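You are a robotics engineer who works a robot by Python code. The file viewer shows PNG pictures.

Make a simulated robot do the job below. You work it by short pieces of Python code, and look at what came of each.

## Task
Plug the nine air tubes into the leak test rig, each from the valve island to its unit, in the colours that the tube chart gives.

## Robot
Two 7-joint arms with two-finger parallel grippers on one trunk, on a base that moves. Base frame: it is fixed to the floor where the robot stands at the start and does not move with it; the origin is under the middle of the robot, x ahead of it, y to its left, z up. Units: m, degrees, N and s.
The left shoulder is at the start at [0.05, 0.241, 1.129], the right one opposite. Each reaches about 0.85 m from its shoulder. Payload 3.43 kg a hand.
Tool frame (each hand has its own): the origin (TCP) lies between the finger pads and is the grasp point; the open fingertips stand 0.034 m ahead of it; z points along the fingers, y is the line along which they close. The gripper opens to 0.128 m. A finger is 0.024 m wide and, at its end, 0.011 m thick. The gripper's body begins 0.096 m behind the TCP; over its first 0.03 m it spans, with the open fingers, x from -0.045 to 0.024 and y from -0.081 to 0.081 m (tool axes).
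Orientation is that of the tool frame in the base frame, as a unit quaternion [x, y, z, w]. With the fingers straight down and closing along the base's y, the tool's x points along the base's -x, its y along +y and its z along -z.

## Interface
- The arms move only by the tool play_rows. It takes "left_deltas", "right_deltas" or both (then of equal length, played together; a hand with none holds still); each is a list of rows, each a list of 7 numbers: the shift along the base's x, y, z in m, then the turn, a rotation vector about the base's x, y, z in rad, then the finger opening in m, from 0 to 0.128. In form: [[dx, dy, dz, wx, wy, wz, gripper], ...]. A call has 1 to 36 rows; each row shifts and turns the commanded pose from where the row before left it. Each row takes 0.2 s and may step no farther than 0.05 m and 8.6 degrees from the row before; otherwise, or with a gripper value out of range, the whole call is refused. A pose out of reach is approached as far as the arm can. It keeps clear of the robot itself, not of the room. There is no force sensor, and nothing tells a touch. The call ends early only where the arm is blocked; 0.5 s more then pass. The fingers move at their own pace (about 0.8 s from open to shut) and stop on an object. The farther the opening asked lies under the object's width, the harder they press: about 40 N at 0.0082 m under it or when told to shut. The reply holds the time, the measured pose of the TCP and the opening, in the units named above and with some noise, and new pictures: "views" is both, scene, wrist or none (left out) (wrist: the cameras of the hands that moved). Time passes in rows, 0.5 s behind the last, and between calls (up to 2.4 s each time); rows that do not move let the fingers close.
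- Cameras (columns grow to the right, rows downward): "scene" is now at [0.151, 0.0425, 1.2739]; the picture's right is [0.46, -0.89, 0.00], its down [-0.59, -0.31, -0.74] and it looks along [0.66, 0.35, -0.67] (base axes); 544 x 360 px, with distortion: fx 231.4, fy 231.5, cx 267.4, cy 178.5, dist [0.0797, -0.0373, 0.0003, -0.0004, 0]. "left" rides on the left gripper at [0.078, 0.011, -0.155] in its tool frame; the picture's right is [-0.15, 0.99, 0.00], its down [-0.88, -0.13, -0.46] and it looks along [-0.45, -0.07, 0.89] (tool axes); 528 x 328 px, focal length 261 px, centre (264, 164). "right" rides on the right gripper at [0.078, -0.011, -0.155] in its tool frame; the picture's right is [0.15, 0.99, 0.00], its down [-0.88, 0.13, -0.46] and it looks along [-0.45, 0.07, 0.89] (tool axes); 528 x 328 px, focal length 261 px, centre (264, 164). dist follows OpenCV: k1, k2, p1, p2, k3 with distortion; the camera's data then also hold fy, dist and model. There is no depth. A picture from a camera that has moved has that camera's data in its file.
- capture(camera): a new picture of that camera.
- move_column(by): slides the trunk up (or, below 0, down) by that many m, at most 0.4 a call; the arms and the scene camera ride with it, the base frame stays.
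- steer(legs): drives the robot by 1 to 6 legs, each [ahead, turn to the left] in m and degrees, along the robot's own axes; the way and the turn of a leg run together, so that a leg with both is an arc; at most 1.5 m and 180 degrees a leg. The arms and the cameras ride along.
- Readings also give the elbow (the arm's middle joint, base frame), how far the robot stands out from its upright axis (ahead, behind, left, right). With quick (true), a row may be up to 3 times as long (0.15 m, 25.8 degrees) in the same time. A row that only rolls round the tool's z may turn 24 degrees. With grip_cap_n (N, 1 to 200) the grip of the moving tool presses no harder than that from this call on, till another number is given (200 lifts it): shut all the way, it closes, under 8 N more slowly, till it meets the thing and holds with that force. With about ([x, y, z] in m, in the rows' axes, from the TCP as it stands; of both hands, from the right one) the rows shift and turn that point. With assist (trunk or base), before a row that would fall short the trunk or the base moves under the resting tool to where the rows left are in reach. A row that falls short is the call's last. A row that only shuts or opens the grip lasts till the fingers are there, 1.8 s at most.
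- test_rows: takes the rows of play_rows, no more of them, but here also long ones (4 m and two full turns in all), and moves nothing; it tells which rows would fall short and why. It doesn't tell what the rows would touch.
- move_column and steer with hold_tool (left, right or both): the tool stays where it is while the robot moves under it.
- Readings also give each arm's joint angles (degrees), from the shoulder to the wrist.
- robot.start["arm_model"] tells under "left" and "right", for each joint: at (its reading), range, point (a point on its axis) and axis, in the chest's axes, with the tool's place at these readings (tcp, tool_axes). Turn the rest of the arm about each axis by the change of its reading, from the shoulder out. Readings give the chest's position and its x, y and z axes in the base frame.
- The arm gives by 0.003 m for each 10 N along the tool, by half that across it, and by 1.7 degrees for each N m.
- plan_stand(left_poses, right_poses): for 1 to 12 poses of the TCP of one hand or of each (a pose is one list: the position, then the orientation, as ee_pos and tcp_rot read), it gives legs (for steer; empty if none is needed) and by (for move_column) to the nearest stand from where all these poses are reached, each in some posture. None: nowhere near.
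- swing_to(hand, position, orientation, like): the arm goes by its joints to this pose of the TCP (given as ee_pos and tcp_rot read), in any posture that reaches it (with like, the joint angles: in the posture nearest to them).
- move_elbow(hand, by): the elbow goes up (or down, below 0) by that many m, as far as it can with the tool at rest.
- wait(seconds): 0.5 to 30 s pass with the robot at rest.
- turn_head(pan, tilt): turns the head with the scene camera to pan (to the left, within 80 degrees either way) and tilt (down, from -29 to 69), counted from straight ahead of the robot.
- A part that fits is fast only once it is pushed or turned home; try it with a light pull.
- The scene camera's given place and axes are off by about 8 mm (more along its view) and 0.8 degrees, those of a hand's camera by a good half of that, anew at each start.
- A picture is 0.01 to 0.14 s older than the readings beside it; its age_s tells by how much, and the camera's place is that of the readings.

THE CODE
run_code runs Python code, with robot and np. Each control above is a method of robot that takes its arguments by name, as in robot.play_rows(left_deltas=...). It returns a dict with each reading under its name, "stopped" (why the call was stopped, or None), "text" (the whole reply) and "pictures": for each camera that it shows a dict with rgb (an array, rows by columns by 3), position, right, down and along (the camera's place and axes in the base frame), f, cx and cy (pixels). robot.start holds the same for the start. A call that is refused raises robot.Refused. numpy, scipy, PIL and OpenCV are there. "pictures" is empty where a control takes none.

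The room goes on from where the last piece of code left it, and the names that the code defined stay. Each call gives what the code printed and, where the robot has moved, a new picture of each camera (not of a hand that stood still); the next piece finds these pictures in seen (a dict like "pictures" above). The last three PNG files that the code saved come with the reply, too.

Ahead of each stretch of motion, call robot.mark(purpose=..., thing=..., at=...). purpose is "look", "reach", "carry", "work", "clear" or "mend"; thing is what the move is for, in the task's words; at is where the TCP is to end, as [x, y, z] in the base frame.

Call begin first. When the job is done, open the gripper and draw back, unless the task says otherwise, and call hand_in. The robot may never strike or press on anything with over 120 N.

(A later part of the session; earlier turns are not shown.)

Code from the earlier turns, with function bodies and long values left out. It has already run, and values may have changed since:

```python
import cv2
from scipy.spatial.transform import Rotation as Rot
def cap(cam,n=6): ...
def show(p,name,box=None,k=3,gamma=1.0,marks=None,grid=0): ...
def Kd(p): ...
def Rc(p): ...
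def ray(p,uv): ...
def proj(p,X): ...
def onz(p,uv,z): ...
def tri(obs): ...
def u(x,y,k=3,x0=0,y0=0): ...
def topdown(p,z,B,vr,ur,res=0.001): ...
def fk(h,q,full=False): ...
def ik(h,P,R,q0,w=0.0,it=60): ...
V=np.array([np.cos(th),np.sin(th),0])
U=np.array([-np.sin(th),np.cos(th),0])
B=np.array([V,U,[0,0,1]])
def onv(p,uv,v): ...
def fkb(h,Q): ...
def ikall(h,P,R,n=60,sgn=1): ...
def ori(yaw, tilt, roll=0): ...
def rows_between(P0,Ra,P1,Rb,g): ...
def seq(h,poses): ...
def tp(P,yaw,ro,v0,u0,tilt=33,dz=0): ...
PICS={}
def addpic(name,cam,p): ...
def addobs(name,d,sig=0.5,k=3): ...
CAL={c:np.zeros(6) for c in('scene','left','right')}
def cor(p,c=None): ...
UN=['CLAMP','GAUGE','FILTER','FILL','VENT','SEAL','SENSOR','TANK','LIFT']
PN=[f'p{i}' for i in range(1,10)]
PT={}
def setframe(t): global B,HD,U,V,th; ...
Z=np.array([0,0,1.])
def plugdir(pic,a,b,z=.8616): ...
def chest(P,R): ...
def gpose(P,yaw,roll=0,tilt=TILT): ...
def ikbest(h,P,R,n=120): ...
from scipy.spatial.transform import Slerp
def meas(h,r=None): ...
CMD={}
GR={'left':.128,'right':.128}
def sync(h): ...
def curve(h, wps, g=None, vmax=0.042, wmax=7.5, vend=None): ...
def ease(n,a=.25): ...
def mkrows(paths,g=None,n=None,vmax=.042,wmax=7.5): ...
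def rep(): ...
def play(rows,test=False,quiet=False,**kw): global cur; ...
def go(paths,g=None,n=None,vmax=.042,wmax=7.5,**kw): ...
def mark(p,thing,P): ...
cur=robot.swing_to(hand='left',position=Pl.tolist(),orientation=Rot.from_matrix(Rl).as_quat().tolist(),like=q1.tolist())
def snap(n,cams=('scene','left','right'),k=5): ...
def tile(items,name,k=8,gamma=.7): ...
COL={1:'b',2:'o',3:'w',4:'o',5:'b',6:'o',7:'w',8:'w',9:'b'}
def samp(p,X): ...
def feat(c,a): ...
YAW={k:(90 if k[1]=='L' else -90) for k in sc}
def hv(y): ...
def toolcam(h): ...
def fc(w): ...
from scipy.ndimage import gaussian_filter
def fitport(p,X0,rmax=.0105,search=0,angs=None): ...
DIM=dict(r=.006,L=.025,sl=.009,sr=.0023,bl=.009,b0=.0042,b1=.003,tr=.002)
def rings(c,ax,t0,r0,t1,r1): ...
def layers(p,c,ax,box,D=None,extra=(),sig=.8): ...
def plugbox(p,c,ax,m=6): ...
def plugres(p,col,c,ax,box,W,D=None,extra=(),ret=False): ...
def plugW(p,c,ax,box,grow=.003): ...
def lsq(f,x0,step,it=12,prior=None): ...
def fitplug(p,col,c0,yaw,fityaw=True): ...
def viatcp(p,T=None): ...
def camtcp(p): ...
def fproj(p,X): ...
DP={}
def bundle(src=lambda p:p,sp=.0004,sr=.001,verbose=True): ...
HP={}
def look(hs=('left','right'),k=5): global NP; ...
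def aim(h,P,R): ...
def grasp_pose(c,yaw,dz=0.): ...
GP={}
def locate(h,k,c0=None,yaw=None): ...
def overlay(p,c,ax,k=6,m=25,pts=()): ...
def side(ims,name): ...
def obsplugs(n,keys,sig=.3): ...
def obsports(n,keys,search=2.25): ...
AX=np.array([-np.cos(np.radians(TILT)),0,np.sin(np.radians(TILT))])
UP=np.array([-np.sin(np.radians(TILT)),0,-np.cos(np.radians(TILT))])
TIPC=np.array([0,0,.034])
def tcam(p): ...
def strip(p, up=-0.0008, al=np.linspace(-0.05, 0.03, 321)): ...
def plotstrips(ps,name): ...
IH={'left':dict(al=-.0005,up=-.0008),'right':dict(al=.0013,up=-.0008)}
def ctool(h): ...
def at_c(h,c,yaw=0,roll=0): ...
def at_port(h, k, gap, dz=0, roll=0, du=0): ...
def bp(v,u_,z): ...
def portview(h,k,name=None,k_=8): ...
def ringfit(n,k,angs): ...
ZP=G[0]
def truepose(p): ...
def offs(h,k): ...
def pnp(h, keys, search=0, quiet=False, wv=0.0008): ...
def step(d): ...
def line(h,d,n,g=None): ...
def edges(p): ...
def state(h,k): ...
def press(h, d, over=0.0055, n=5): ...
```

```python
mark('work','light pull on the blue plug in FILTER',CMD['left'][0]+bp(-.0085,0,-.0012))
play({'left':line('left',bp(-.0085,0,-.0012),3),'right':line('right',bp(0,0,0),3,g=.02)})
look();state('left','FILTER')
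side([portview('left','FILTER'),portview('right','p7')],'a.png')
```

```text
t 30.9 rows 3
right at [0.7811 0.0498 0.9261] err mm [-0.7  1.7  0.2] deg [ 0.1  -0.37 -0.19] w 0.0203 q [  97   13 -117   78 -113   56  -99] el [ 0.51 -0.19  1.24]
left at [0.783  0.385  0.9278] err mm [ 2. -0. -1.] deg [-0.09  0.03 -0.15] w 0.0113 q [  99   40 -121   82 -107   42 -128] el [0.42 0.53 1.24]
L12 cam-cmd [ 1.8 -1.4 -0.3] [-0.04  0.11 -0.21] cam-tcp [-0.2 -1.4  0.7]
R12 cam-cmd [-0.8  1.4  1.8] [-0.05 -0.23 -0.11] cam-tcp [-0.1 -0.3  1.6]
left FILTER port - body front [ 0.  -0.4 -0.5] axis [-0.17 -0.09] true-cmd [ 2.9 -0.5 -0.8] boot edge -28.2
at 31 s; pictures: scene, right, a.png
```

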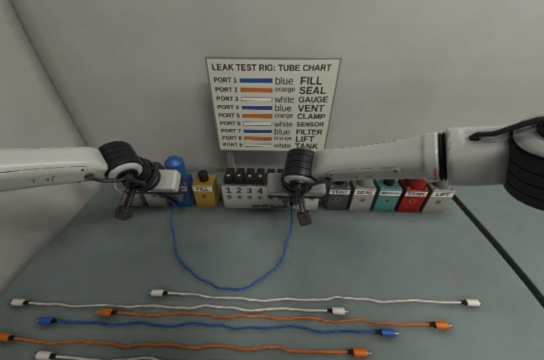

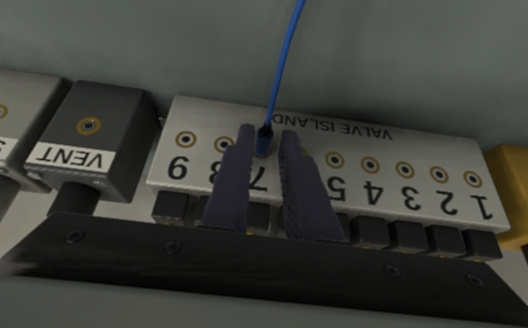

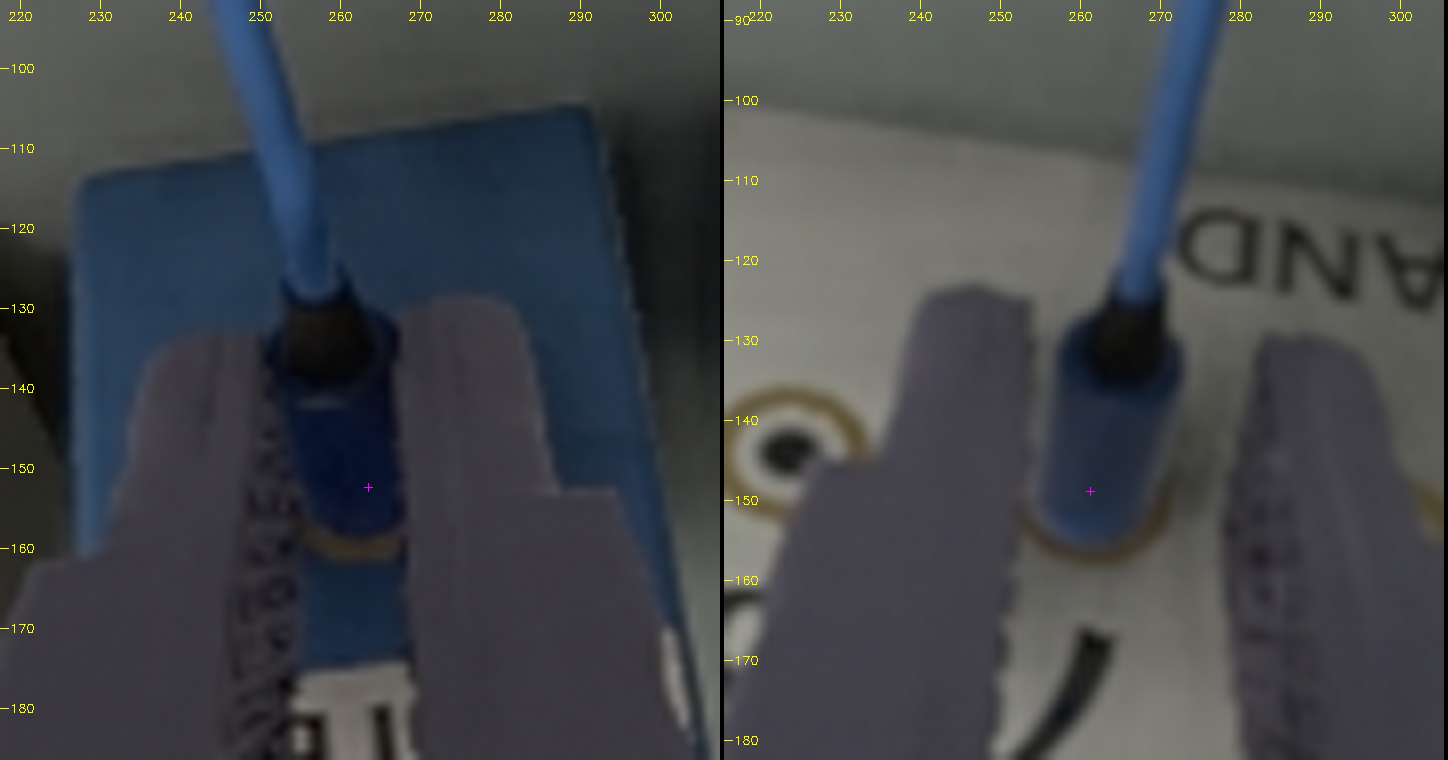

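```python
def layers(p,c,ax,box,D=None,extra=(),sig=.8):
    D=D or DIM;h=D['L']/2;ss=8;x0,y0,x1,y1=box
    parts=[(3,rings(c,ax,h,D['sr'],h+D['sl'],D['sr']*.8)),(1,rings(c,ax,-h,D['r'],h,D['r'])),(5,rings(c,ax,-h,D['r']*.97,-h,D['r']*.97)),(2,rings(c,ax,-h-D['bl'],D['b1'],-h,D['b0'])),(4,rings(c,ax,-h-D['bl']-.012,D['tr'],-h-D['bl'],D['tr']))]
    if (p['position']-c)@ax>-h: parts=parts[::-1]
    im=np.zeros(((y1-y0)*ss,(x1-x0)*ss),np.uint8)
    for k,X in parts:
        q=((proj(p,X)-[x0,y0]+.5)*ss-.5)*16;cv2.fillConvexPoly(im,cv2.convexHull(np.round(q).astype(np.int32)),int(k),8,4)
    return np.stack([gaussian_filter((im==k).reshape(y1-y0,ss,x1-x0,ss).mean((1,3)),sig,mode='nearest') for k in range(1,6)],-1)
def plugres(p,col,c,ax,box,W,D=None,extra=(),ret=False):
    a=p['rgb'][box[1]:box[3],box[0]:box[2]];Lr=layers(p,c,ax,box,D,sig={'left':.7,'right':.9,'scene':.8}[p['cam']])
    yy,xx=np.mgrid[:a.shape[0],:a.shape[1]];bg=1-Lr.sum(-1);q=proj(p,np.array([c,c+ax*.012]))-box[:2];e=q[1]-q[0];e/=np.linalg.norm(e)
    sc_=p['f']*.006/np.linalg.norm(c-p['position']);s=((xx-q[0,0])*e[0]+(yy-q[0,1])*e[1])/sc_;t=(-(xx-q[0,0])*e[1]+(yy-q[0,1])*e[0])/sc_
    sh=gaussian_filter(1-bg,sc_*.7,mode='nearest')*bg;b=Lr[...,0]
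    A=np.concatenate([Lr,np.stack([bg,bg*s/3,bg*t/3,b*t,b*s/2,b*t*t*.3,sh,sh*t],-1)],-1).reshape(-1,13)*W.reshape(-1,1)
    lum=a.mean(-1);y=(np.stack([lum*(.35 if col!='w' else 1),a[...,0]-a[...,2]],-1)).reshape(-1,2)*W.reshape(-1,1)
    co=np.linalg.solve(A.T@A+np.diag([1e-6]*8+[.3]*3+[.03]*2),A.T@y);r=A@co-y
    return r.ravel()/max(np.abs(co[0]-co[5]).max(),5)
for n,k in(('L3','8L'),('L1','8L'),('R2','8R'),('R3','8R'),('R1','8R'),('L3','6L'),('L2','6L')):
    c,y,e=fitplug(cor(PICS[n],CAL[PICS[n]['cam']]+DP[n]),COL[int(k[0])],PT[k],YAW[k]);print(n,k,B@c,round(y,1),round(e,3))
HOV=.025
def retreat(h,d=.045): P,R=CMD[h];return P-R[:,2]*d,R
def toplugs(t,label,opens=('left','right'),gopen=.026,via=None,test=False):
    ps={}
    for h,k in(('left',f'{t}L'),('right',f'{t}R')):
        P,R=grasp_pose(PT[k],YAW[k]);a=retreat(h);y0=np.degrees(np.arctan2(CMD[h][1][:,2]@U,CMD[h][1][:,2]@V))
        Rm=Slerp([0,1],Rot.from_matrix([a[1],R]))(.5).as_matrix();Pm=(a[0]+P)/2;Pm[2]=.985
        ps[h]=[a,(Pm,Rm),(P+(HOV+.035)*Z,R),(P+HOV*Z,R)]
    g=lambda i,n:.02 if i<3 else gopen
    rows=mkrows(ps,{h:g for h in ps})
    if opens: rows={h:np.vstack([np.r_[np.zeros(6),.02],rows[h]]) for h in rows}
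    tx=play(rows,test=True)
    if test or 'every row' not in tx: print(tx);return
    if opens:
        mark('clear',label[0],ps['right'][0][0]);play({h:rows[h][:1] for h in rows},quiet=True);rows={h:rows[h][1:] for h in rows}
    mark('reach',label[1],ps['right'][-1][0]);play(rows);look()
    for h,k in(('left',f'{t}L'),('right',f'{t}R')): locate(h,k)
    side([overlay(cor(HP[h]),GP[h][0],hv(GP[h][1]),k=7,m=30) for h in GP],'a.png')
toplugs(8,('blue air tube','white air tube, both plugs'))
```

```text
L3 8L [0.5469 0.3479 0.8575] 91.7 0.072
L1 8L [0.547  0.3479 0.8575] 89.6 0.039
R2 8R [ 0.5526 -0.3176  0.8575] -90.0 0.083
R3 8R [ 0.5491 -0.3186  0.8575] -92.2 0.132
R1 8R [ 0.5526 -0.3184  0.8575] -89.2 0.029
L3 6L [0.5069 0.4344 0.8577] 90.7 0.04
L2 6L [0.5072 0.4345 0.8577] 90.5 0.026
t 35.5 rows 16
right at [ 0.5517 -0.2991  0.9124] err mm [-1.   1.   0.8] deg [-0.24 -0.14 -0.1 ] w 0.0261 q [ 105   56 -128  114 -109   92  -28] el [ 0.4  -0.39  1.25]
left at [0.5489 0.3281 0.9123] err mm [ 1.4 -0.5  0.7] deg [ 0.29 -0.06 -0.32] w 0.0263 q [  99   24 -119  105  -96   96  -13] el [0.46 0.46 1.24]
L13 cam-cmd [ 1.  -0.5  0.1] [ 0.04 -0.01 -0.29] cam-tcp [-0.4  0.  -0.6]
R13 cam-cmd [-2.   2.4  2.5] [-0.15 -0.07 -0.02] cam-tcp [-1.   1.4  1.7]
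8L [0.5465 0.3445 0.8575] shift [-1.  -3.4  0. ] yaw 90.0 fit 0.073
8R [ 0.5507 -0.3172  0.8575] shift [-2.   2.2  0. ] yaw -89.6 fit 0.087
at 35 s; pictures: scene, right, left, a.png
```

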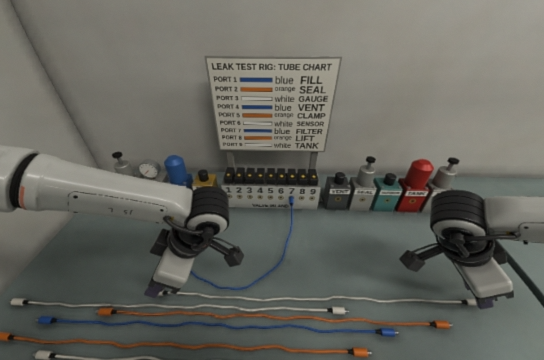

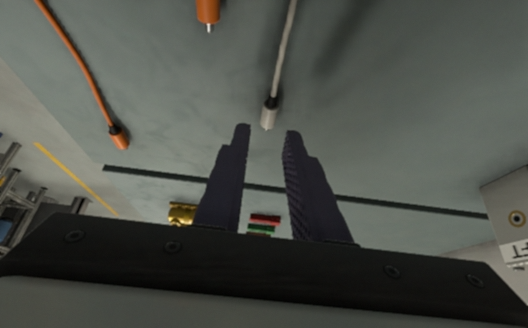

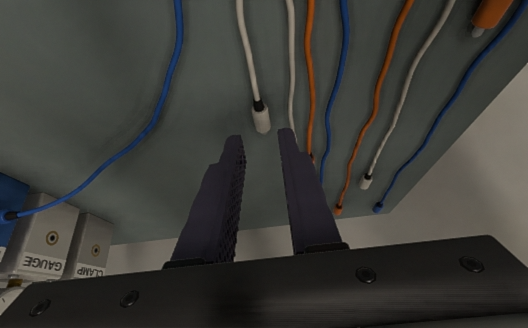

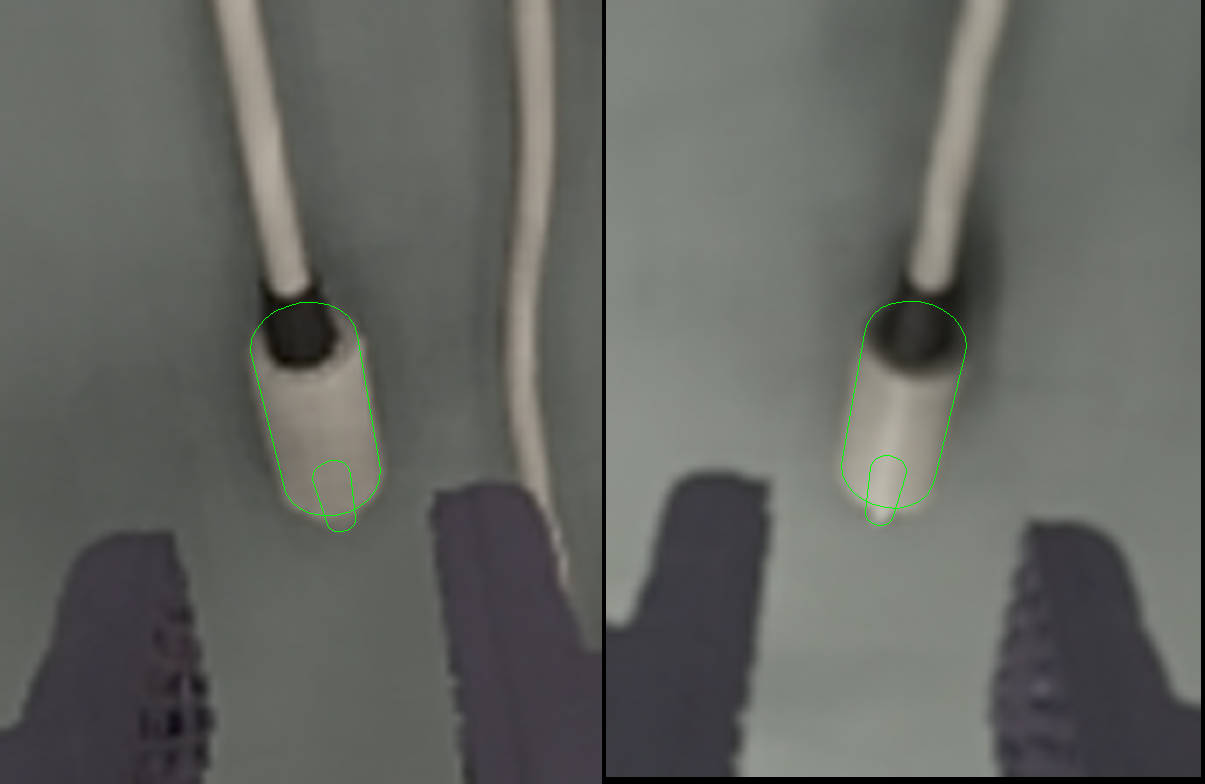

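```python
def fuse(h):
    p=HP[h];Pc,Rc_=camtcp(p);P=.42*Pc+.42*p['tcp'][0]+.16*p['cmd'][0]
    R=Rot.from_matrix([Rc_,p['tcp'][1],p['cmd'][1]]).mean([.42,.42,.16]).as_matrix();return P,R
def fcam(h): return cor(viatcp(HP[h],fuse(h)))
def aim(h,P,R):
    p=HP[h];Pc,Rc_=fuse(h);return P+p['cmd'][0]-Pc,R@Rc_.T@p['cmd'][1]
def locate(h,k,c0=None,yaw=None):
    c0=(PT[k] if c0 is None else c0).copy();c0[2]=ZP
    c,y,e=fitplug(fcam(h),COL[int(k[0])],c0,YAW[k] if yaw is None else yaw);print(k,B@c,'shift',(B@(c-c0)*1e3).round(1),'yaw',round(y,1),'fit',round(e,3));GP[h]=(c,y);return c,y
def edges2(p):
    al,a=strip(p);l=a.sum(1);d=np.gradient(l);m=(al>-34)&(al<-21);i=np.where(m)[0][d[m].argmin()];return float(al[i])
UP0={'left':-.0012,'right':-.0002}
def setih(h):
    e=edges2(HP[h]);up=UP0[h];al=(e+28.0)*1e-3-(up+.0008)*1.5;IH[h]=dict(al=al,up=up);print(h,'boot edge',round(e,1),'al',round(al*1e3,1),'w',cur[h+'_gripper_width'])
def pick(label,dz={'left':0,'right':-.0003},fw={'left':0,'right':0},mid={}):
    tg={}
    for h in GP:
        P,R=grasp_pose(*GP[h],dz=dz[h]);tg[h]=aim(h,P+fw[h]*hv(GP[h][1]),R)
    mark('reach',label,tg['right'][0])
    rows=mkrows({h:mid.get(h) or [(tg[h][0]+.011*Z,tg[h][1]),tg[h]] for h in tg},n=4 if not mid else 6)
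    play({h:np.vstack([rows[h],np.zeros(7)]) for h in rows});look()
    for h in GP: setih(h)
    side([show(HP[h],None,(225,105,305,185),8,.7,grid=10) for h in GP],'a.png');plotstrips([HP['left'],HP['right']],'b.png')
locate('left','8L');locate('right','8R')
pick('white air tube, both plugs')
```

```text
8L [0.5465 0.3449 0.8575] shift [-1. -3.  0.] yaw 90.0 fit 0.072
8R [ 0.5513 -0.317   0.8575] shift [-1.3  2.4  0. ] yaw -89.7 fit 0.086
t 37.4 rows 5
right at [ 0.5509 -0.2989  0.8869] err mm [-1.6  0.2  2.1] deg [-0.32 -0.18 -0.01] w 0.0114 q [  99   56 -126  113 -113   91  -27] el [ 0.4  -0.39  1.23]
left at [0.5445 0.3264 0.8872] err mm [-0.9  0.4  1. ] deg [ 0.28  0.   -0.23] w 0.0111 q [  96   23 -120  103  -98   94  -12] el [0.46 0.45 1.23]
L14 cam-cmd [-0.6  1.5  1.7] [ 0.07  0.19 -0.06] cam-tcp [0.3 1.1 0.7]
R14 cam-cmd [-2.8  0.9  2.6] [-0.29 -0.24  0.  ] cam-tcp [-1.2  0.6  0.6]
left boot edge -27.5 al 1.1 w 0.0111
right boot edge -27.0 al 0.1 w 0.0114
at 37 s; pictures: scene, right, left, a.png, b.png
```

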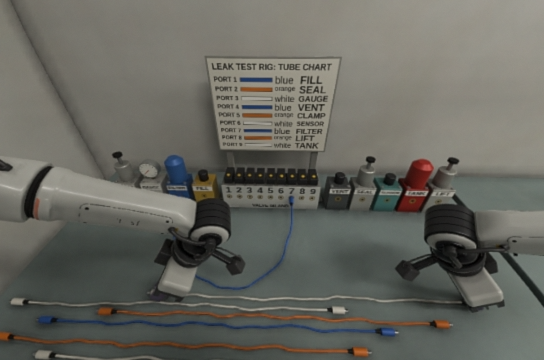

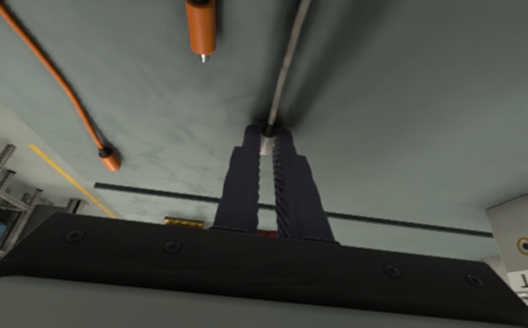

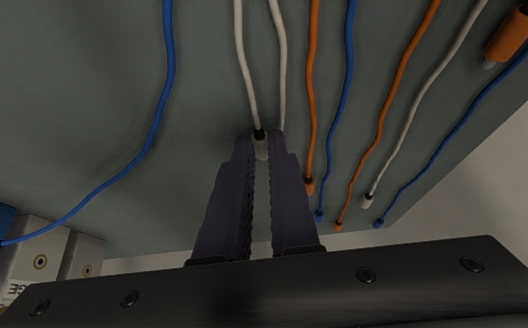

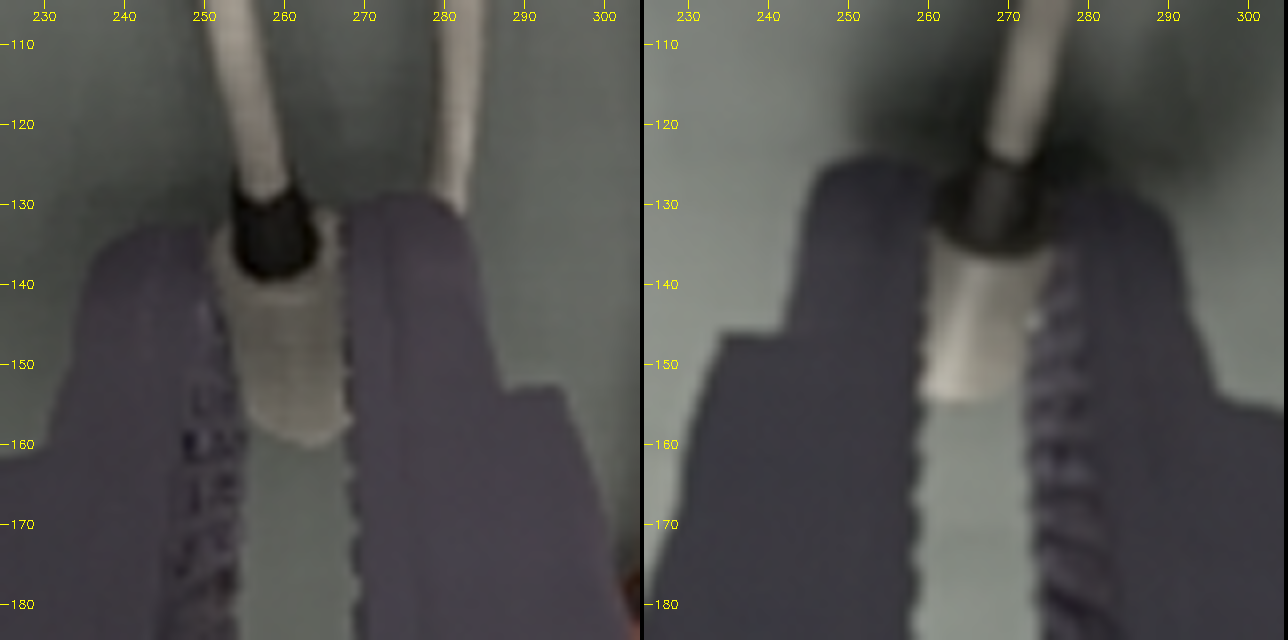

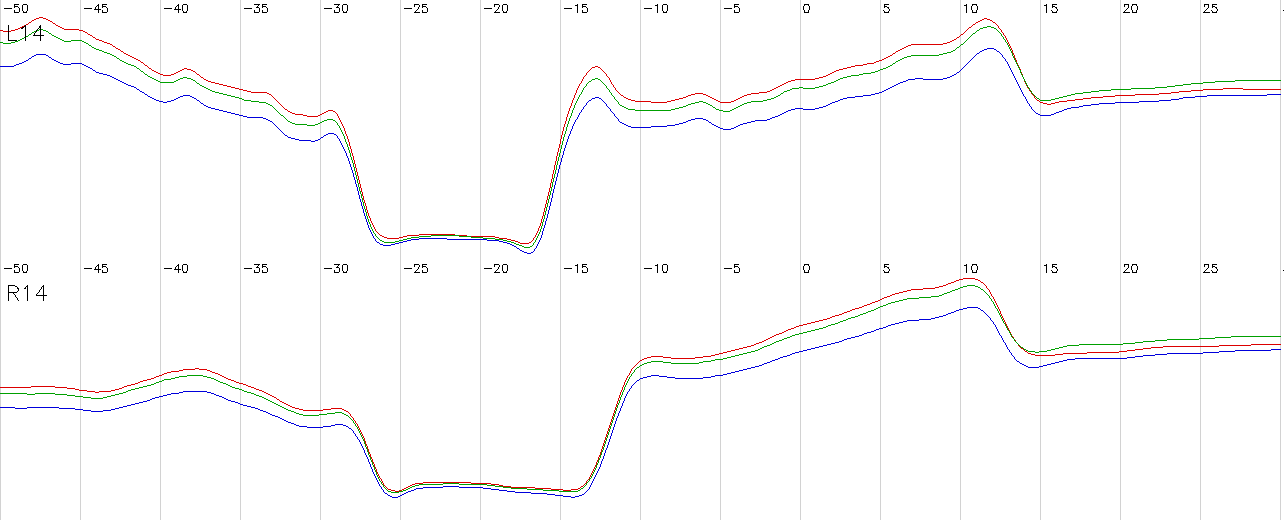

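```python
UP0={'left':-.0009,'right':-.0002}
for h in GP: setih(h)
DONE={'p7','FILTER'};TGT={}
def visible(h,k):
    p=cor(HP[h]);o=[]
    for n in UN+PN:
        if n in DONE or n==k: continue
        uv=proj(p,PT[n]);q=proj(p,np.array([PT[n]+U*.012,PT[n]-U*.012]))
        lo,hi=q[:,0].min(),q[:,0].max()
        if lo<3 or hi>524 or uv[1]>222 or uv[1]<10: continue
        if hi>(226 if h=='left' else 228) and lo<(300 if h=='left' else 303): continue
        o.append(n)
    return o
def state(h,k=None):
    k=k or TGT[h];pnp(h,visible(h,k),quiet=True);P,R=truepose(HP[h]);a=R@AX;front=P+R@ctool(h)+.012*a
    print(h,k,len(HP[h]['obs']),'seen; port - body front',(B@(PT[k]-front)*1e3).round(1),'axis',np.degrees(B@a)[1:].round(2),'true-cmd',(B@(P-CMD[h][0])*1e3).round(1),'boot edge',round(edges2(HP[h]),1))
    HP[h]['d']=PT[k]-front;HP[h]['lag']=P-CMD[h][0];return HP[h]['d']
def views(hs=('left','right')):
    ims=[]
    for h in hs:
        p=cor(HP[h],CAL[h]+DP.get(HP[h]['name'],0));ims.append(show(p,None,(215,100,315,190),7,.7,marks=[proj(p,PT[TGT[h]])],grid=10))
    side(ims,'a.png');plotstrips([HP[h] for h in hs],'b.png')
def carry(kl,kr,label,rl=0,rr=0,test=False,zm=.96,vm=.68,ends={}):
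    TGT.update(left=kl,right=kr);ps={}
    for h,k,ro,s in(('left',kl,rl,1),('right',kr,rr,-1)):
        c,y=GP[h];um=.55*(c@U)+.45*(PT[k]@U)
        ps[h]=[at_c(h,c+.04*Z-s*.004*U+.004*V,y-s),at_c(h,bp(vm,um,zm),s*48,ro*.3)]+(ends.get(h) or [at_port(h,k,.036,.022,ro),at_port(h,k,.015,0,ro)])
    rows=mkrows(ps);tx=play(rows,test=True)
    e={h:np.cumsum(rows[h][:,:3],0)+CMD[h][0] for h in rows};print('hand spacing',np.linalg.norm(e['left']-e['right'],axis=1).round(2))
    if test or 'every row' not in tx: print(tx);return
    mark('carry',label,ps['right'][-1][0]);play(rows);look()
    for h in ps:
        if h not in ends: state(h)
    views()
carry('p9','TANK','white air tube to port 9 and TANK',test=True)
carry('p9','TANK','white air tube to port 9 and TANK',rl=-10,test=True)
```

```text
left boot edge -27.5 al 0.6 w 0.0111
right boot edge -27.0 al 0.1 w 0.0114
hand spacing [0.62 0.62 0.61 0.59 0.56 0.52 0.49 0.45 0.42 0.38 0.34 0.31 0.29 0.29 0.29 0.29]
every row is in reach
hand spacing [0.62 0.62 0.61 0.59 0.56 0.52 0.49 0.46 0.42 0.38 0.35 0.32 0.3  0.29 0.29 0.29]
every row is in reach
at 37 s; pictures: scene
```

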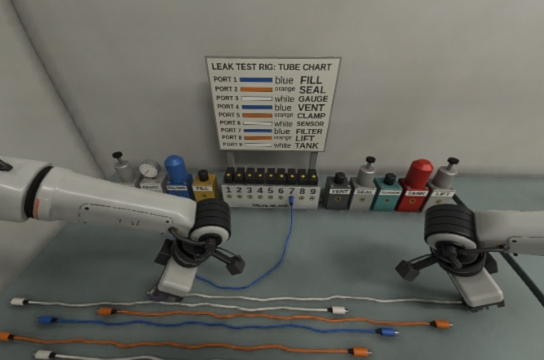

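```python
carry('p9','TANK','white air tube to port 9 and TANK',rl=-10)
```

```text
hand spacing [0.62 0.62 0.61 0.59 0.56 0.52 0.49 0.46 0.42 0.38 0.35 0.32 0.3  0.29 0.29 0.29]
t 41.1 rows 16
right at [ 0.7692 -0.2999  0.9272] err mm [0.9 1.4 0.3] deg [-0.05 -0.24 -0.02] w 0.0111 q [ 103   60 -124   87 -104   39 -140] el [ 0.38 -0.4   1.24]
left at [ 0.7701 -0.0084  0.9272] err mm [2.4 1.4 0. ] deg [-0.22  0.04 -0.21] w 0.0111 q [  90  -11 -109   54 -109   53 -102] el [0.48 0.27 1.2 ]
L15 cam-cmd [1.3 0.8 0.3] [-0.14 -0.02 -0.16] cam-tcp [-1.1 -0.6  0.2]
R15 cam-cmd [0.2 2.2 0.2] [-0.15 -0.22  0.05] cam-tcp [-0.7  0.8 -0.2]
  drop SENSOR 0.17
left p9 5 seen; port - body front [12.6 -0.1 -0.2] axis [-0.13  0.03] true-cmd [2.4 0.3 0.2] boot edge -27.3
right TANK 4 seen; port - body front [14.  -1.6  0.5] axis [-0.02  0.2 ] true-cmd [ 0.9  1.7 -0.6] boot edge -26.0
at 41 s; pictures: scene, right, left, a.png, b.png
```

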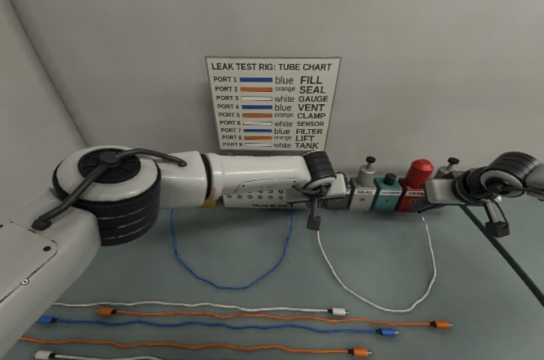

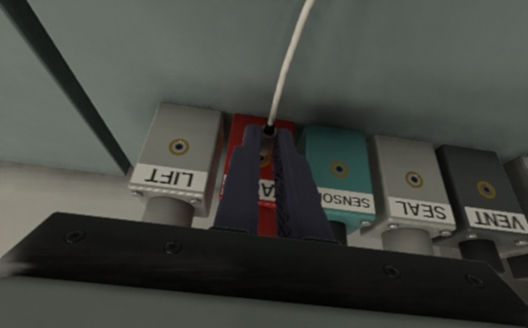

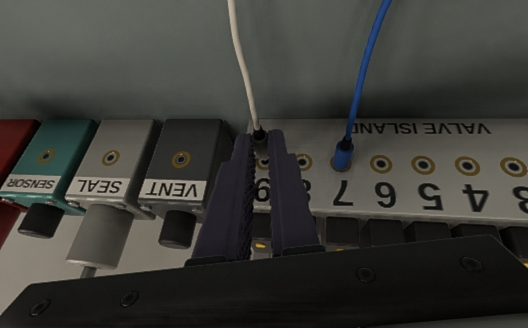

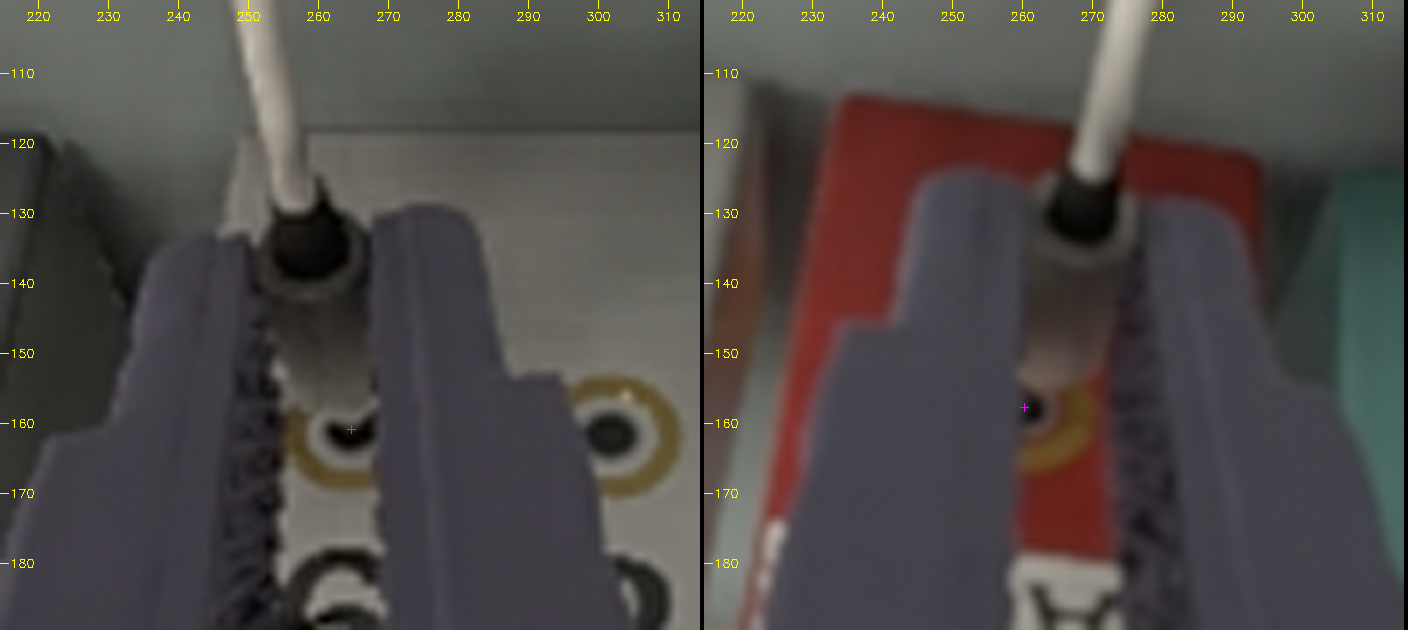

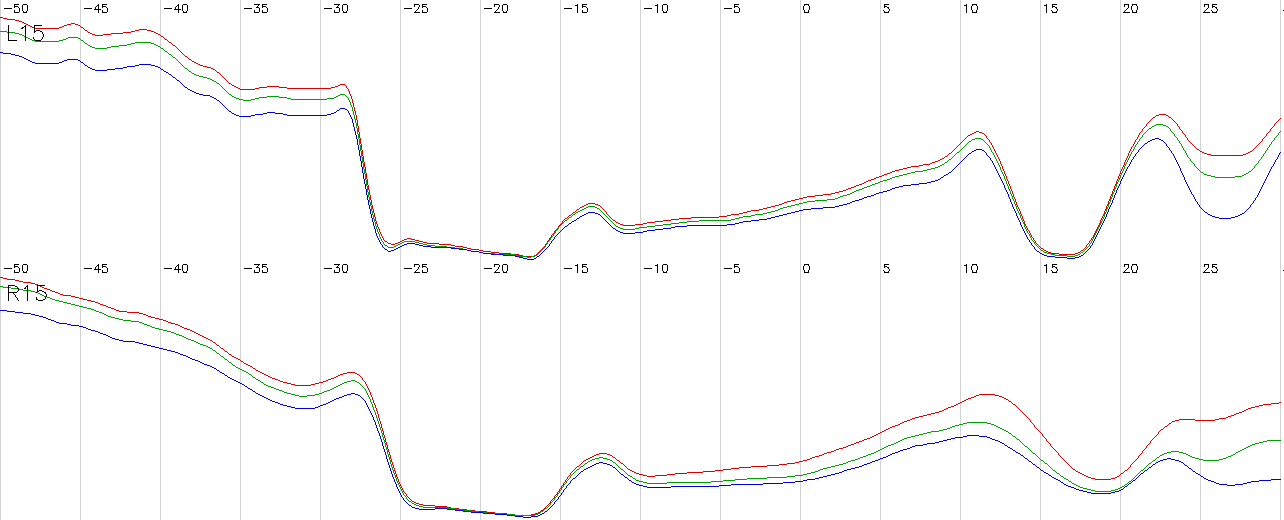

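```python
def still(h,n): return [np.r_[np.zeros(6),GR[h]]]*n
def home(label,hs=('left','right'),over=.0058):
    rows={}
    for h in hs:
        d=HP[h]['d']+V*(HP[h]['lag']@V);r=press(h,d,over)
        rows[h]=r if len(hs)==1 else (r+still(h,1) if TGT[h] in PN else still(h,1)+r)
    tx=play(rows,test=True)
    if 'every row' not in tx: print(tx);return
    h=hs[-1];mark('work',label,CMD[h][0]+HP[h]['d']);play(rows);look(hs)
    for h in hs: state(h)
    views(hs)
def pull(label,hs=('left','right'),back=.0026):
    d={h:V*(HP[h]['lag']@V-back)-.0012*Z for h in hs};h=hs[-1]
    mark('work',label,CMD[h][0]+d[h]);play({h:line(h,d[h],2) for h in hs});look(hs)
    for h in hs: state(h);DONE.add(TGT[h])
    views(hs)
home('white air tube into port 9 and TANK')
```

```text
t 42.8 rows 6
right at [ 0.7833 -0.3012  0.9291] err mm [-5.7  1.7  0.5] deg [-0.03  0.72 -0.05] w 0.0111 q [ 101   57 -123   81  -99   40 -145] el [ 0.39 -0.39  1.24]
left at [ 0.7811 -0.01    0.9283] err mm [-7.4 -0.1  0.2] deg [ 0.1   0.96 -0.11] w 0.0112 q [  88  -13 -108   46 -106   53 -109] el [0.48 0.25 1.19]
L16 cam-cmd [-6.7  1.  -0.6] [ 0.13  1.04 -0.05] cam-tcp [ 0.7  1.1 -0.8]
R16 cam-cmd [-6.8  2.3  1.1] [-0.17  0.73 -0.01] cam-tcp [-1.1  0.6  0.6]
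left p9 6 seen; port - body front [ 0.8  0.2 -0.1] axis [-0.06 -1.02] true-cmd [-6.1 -0.1 -0.3] boot edge -29.2
right TANK 4 seen; port - body front [ 1.4 -0.1 -1.8] axis [-0.07 -0.75] true-cmd [-6.8  1.8  0.4] boot edge -26.3
at 43 s; pictures: scene, right, left, a.png, b.png
```

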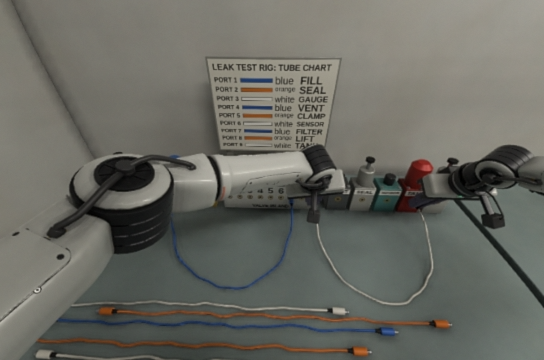

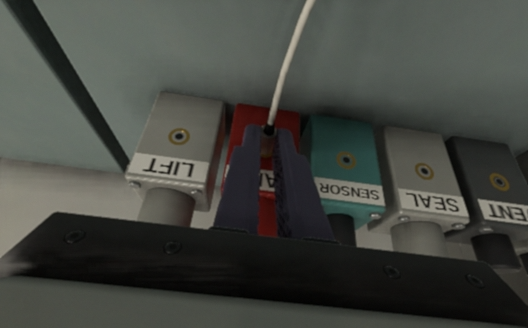

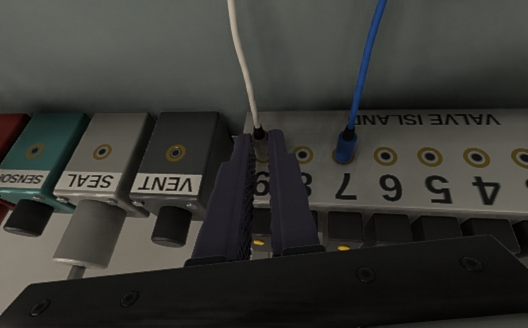

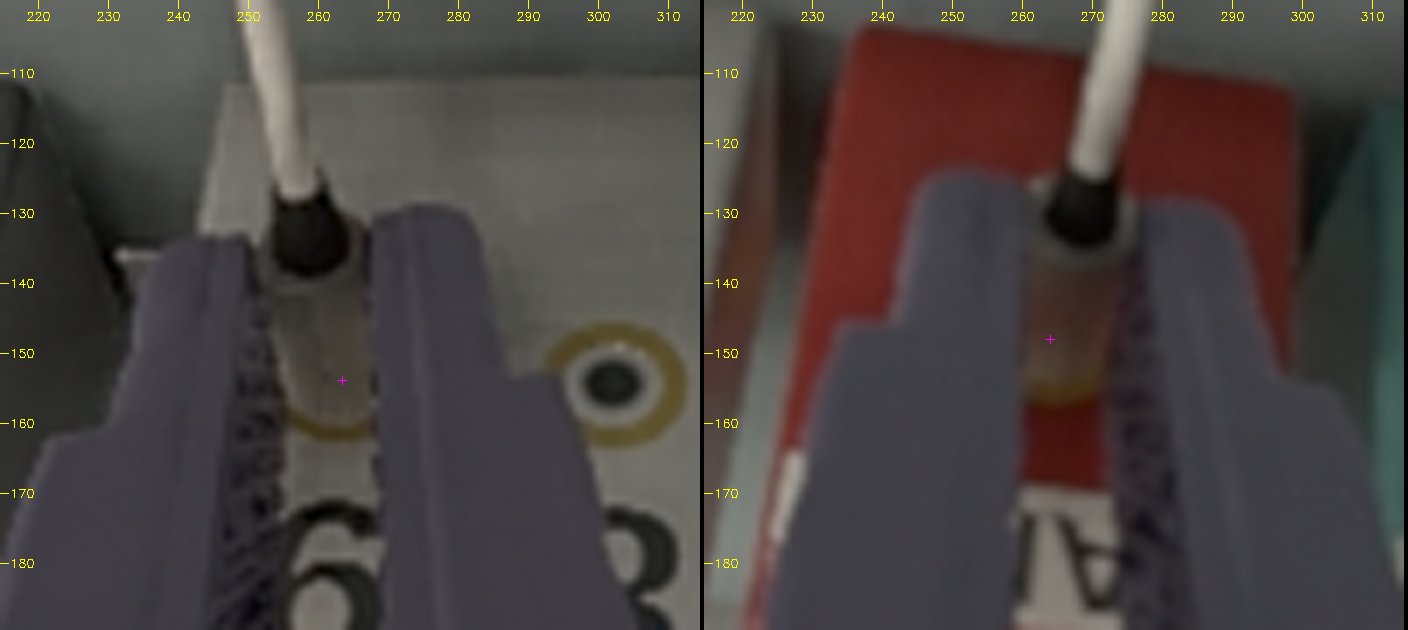

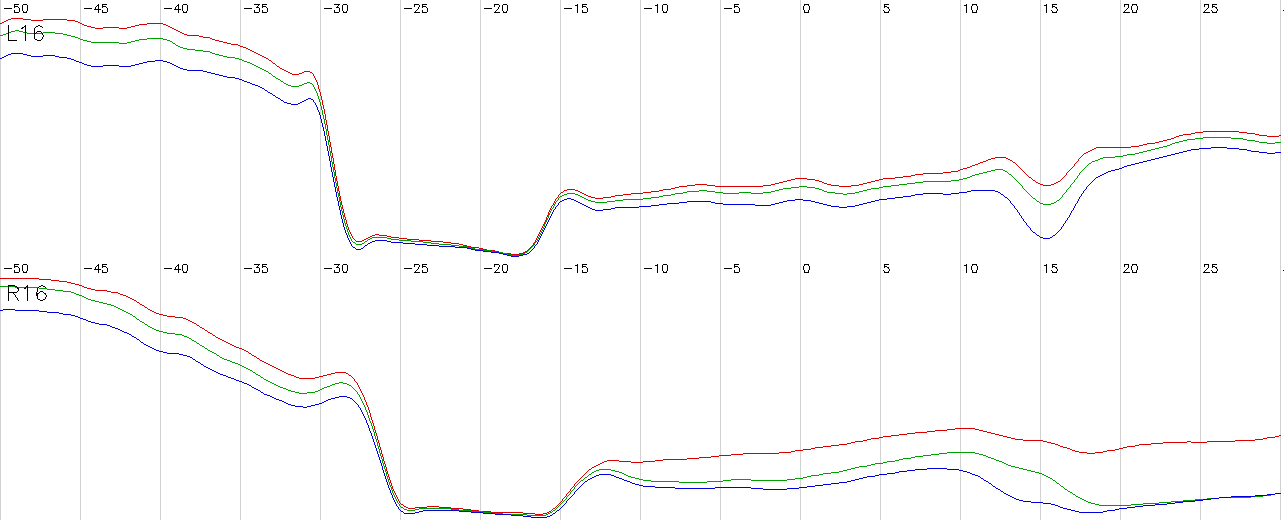

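```python
pull('light pull on the white plugs in port 9 and TANK')
```

```text
t 43.8 rows 2
right at [ 0.7832 -0.3013  0.9286] err mm [3.6 1.5 1.2] deg [ 0.12 -0.37  0.15] w 0.0111 q [ 102   58 -123   83 -102   39 -143] el [ 0.39 -0.4   1.23]
left at [ 0.781  -0.0084  0.9271] err mm [1.1 1.5 0.2] deg [-0.24 -0.1  -0.18] w 0.0111 q [  89  -12 -109   50 -108   52 -105] el [0.48 0.26 1.2 ]
L17 cam-cmd [1.3 0.8 1.9] [-0.18 -0.12 -0.17] cam-tcp [ 0.2 -0.7  1.7]
R17 cam-cmd [2.3 2.7 1.1] [ 0.05 -0.31  0.24] cam-tcp [-1.2  1.2 -0.1]
left p9 6 seen; port - body front [ 0.8 -0.  -0.2] axis [-0.09  0.11] true-cmd [2.  0.3 0.3] boot edge -29.2
right TANK 4 seen; port - body front [ 0.7 -0.1 -1.7] axis [0.13 0.31] true-cmd [2.8 1.6 1.1] boot edge -26.0
at 44 s; pictures: scene, a.png, b.png
```

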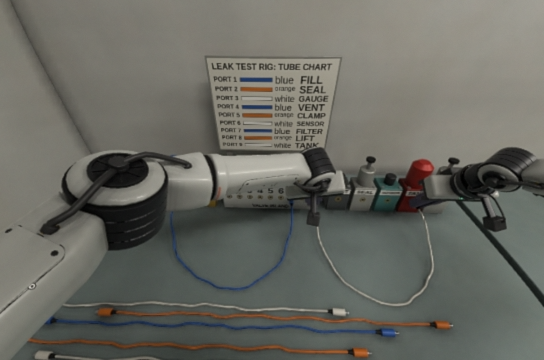

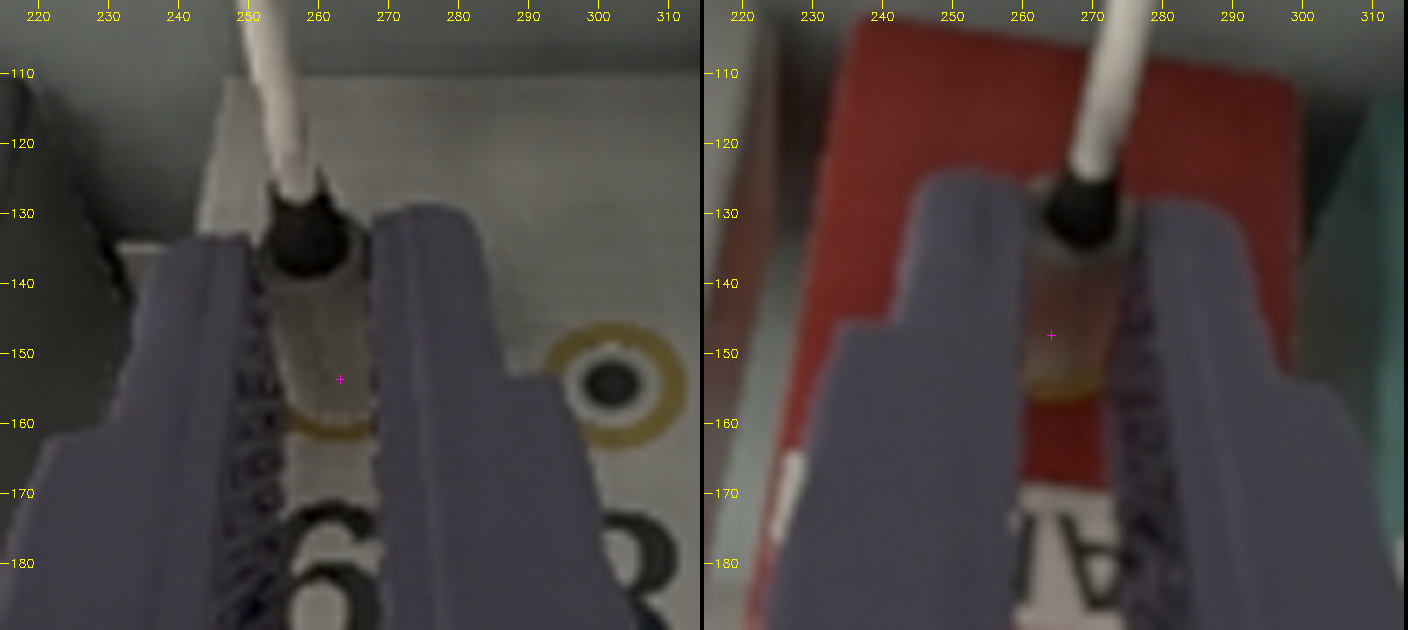

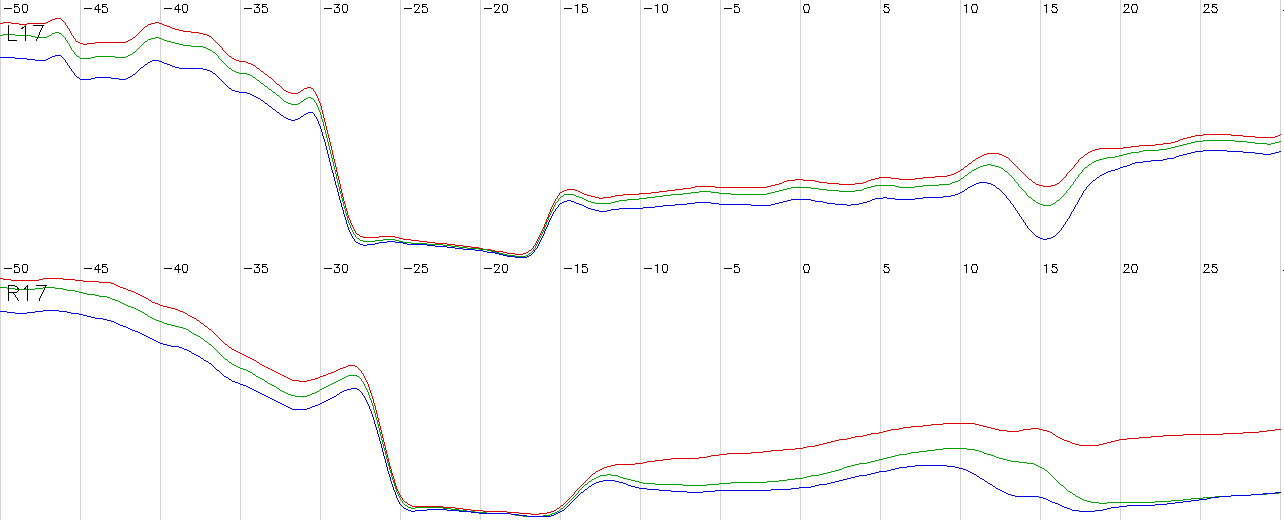

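```python
toplugs(7,('white air tube','second white air tube, both plugs'))
```

```text
t 49.9 rows 25
right at [ 0.522  -0.0184  0.9123] err mm [-0.5 -0.2  0.7] deg [-0.24 -0.02  0.3 ] w 0.0263 q [  98    7 -117   99  -85   96    1] el [ 0.51 -0.16  1.25]
left at [0.5195 0.609  0.9122] err mm [-1.1 -1.1  0.6] deg [-0.03 -0.1  -0.  ] w 0.026 q [ 103   71 -124  109 -120   88  -49] el [0.28 0.63 1.22]
L18 cam-cmd [-0.1 -0.1  0.4] [-0.08  0.05 -0.09] cam-tcp [ 1.1  1.  -0.2]
R18 cam-cmd [-2.2  1.3  2.3] [-0.2   0.02  0.12] cam-tcp [-1.7  1.5  1.5]
7L [0.5196 0.6253 0.8575] shift [-1.1 -4.1  0. ] yaw 89.6 fit 0.1
7R [ 0.519  -0.0363  0.8575] shift [-3.4  1.3  0. ] yaw -91.6 fit 0.115
at 50 s; pictures: scene, right, left, a.png
```

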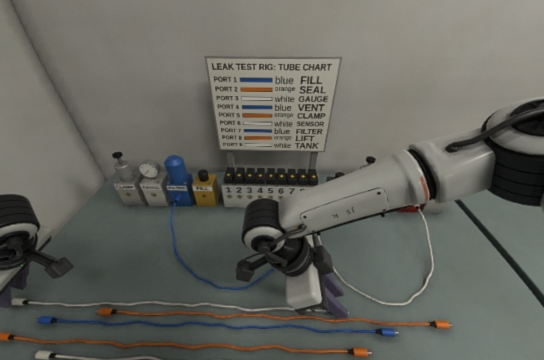

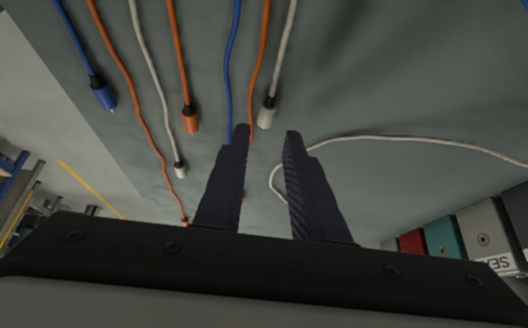

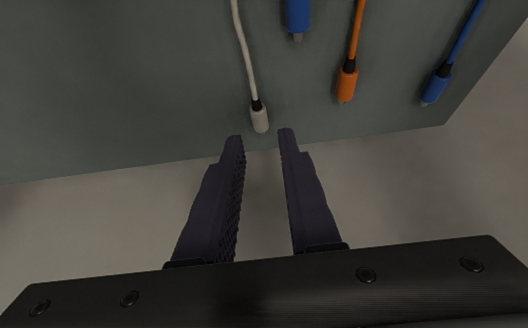

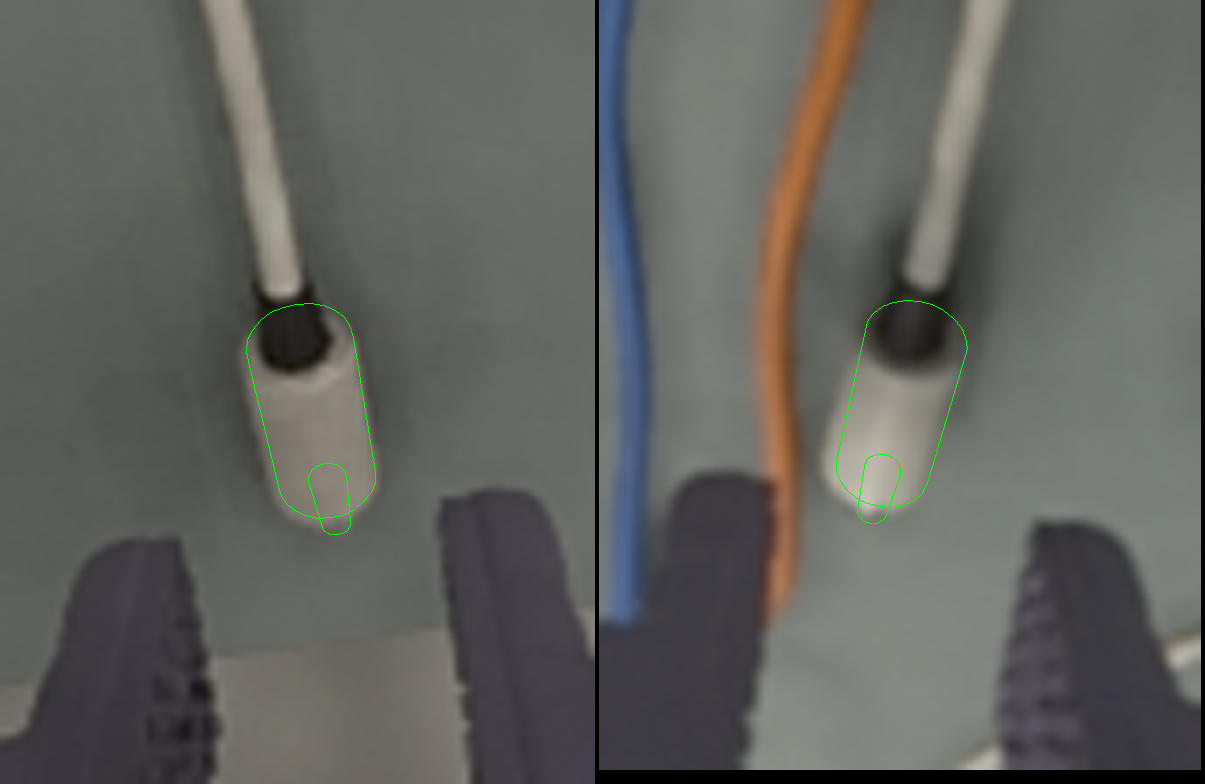

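```python
cl,yl=GP['left'];cl=cl+.0006*hv(yl);cr,yr=GP['right'];cr=cr-.0008*V+.0004*hv(yr)
GP['left']=(cl,yl);GP['right']=(cr,-91)
Pl,Rl=aim('left',*grasp_pose(*GP['left'],dz=0));Pr,Rr=aim('right',*grasp_pose(*GP['right'],dz=0))
mark('reach','second white air tube, both plugs',Pr+.0105*V)
rows=mkrows({'left':[(Pl+.011*Z,Rl),(Pl,Rl)],'right':[(Pr+.002*V+.012*Z,Rr),(Pr+.003*V+.0055*Z,Rr),(Pr+.010*V+.0045*Z,Rr),(Pr+.0105*V,Rr)]},g={'right':.022},n=7)
print((np.cumsum(rows['right'][:,:3],0)+CMD['right'][0]-Pr)@B.T*1e3)
play(rows);look()
for h,k in(('left','7L'),('right','7R')):
    c,y=locate(h,k,GP[h][0]+(h=='right')*.005*V,GP[h][1]);P,R=fuse(h);d=R.T@(c-P)-TIPC;print('   in hand al,y,up',round(d@AX*1e3,1),round(d[1]*1e3,1),round(d@UP*1e3,1))
side([overlay(fcam(h),GP[h][0],hv(GP[h][1]),k=7,m=30) for h in GP],'a.png')
```

```text
[[ 2.4153 -0.2822 23.6116]
 [ 2.0747 -0.0994 18.5415]
 [ 2.0002 -0.002  12.8883]
 [ 2.5701 -0.      6.5679]
 [ 7.0491  0.      4.9807]
 [10.3091 -0.      3.2436]
 [10.5    -0.      0.    ]]
t 51.6 rows 7
right at [ 0.5287 -0.0165  0.8869] err mm [-1.5  1.4  1.6] deg [0.07 0.08 0.06] w 0.022 q [  95    6 -119   96  -87   94    1] el [ 0.51 -0.16  1.23]
left at [0.5223 0.6065 0.8861] err mm [ 2.3 -0.7 -0. ] deg [-0.03 -0.02 -0.35] w 0.026 q [  97   70 -122  108 -122   86  -47] el [0.29 0.62 1.21]
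L19 cam-cmd [ 0.5 -0.   0.4] [-0.19 -0.04 -0.25] cam-tcp [-1.8  0.6  0.4]
R19 cam-cmd [-1.8  1.9  2.4] [0.2  0.07 0.05] cam-tcp [-0.3  0.6  0.8]
7L [0.5203 0.6275 0.8575] shift [0.7 1.5 0. ] yaw 90.6 fit 0.202
   in hand al,y,up 2.1 1.1 -0.2
7R [ 0.5239 -0.0364  0.8575] shift [0.7 0.3 0. ] yaw -90.1 fit 0.134
   in hand al,y,up 1.7 -4.5 -0.8
at 52 s; pictures: scene, right, left, a.png
```

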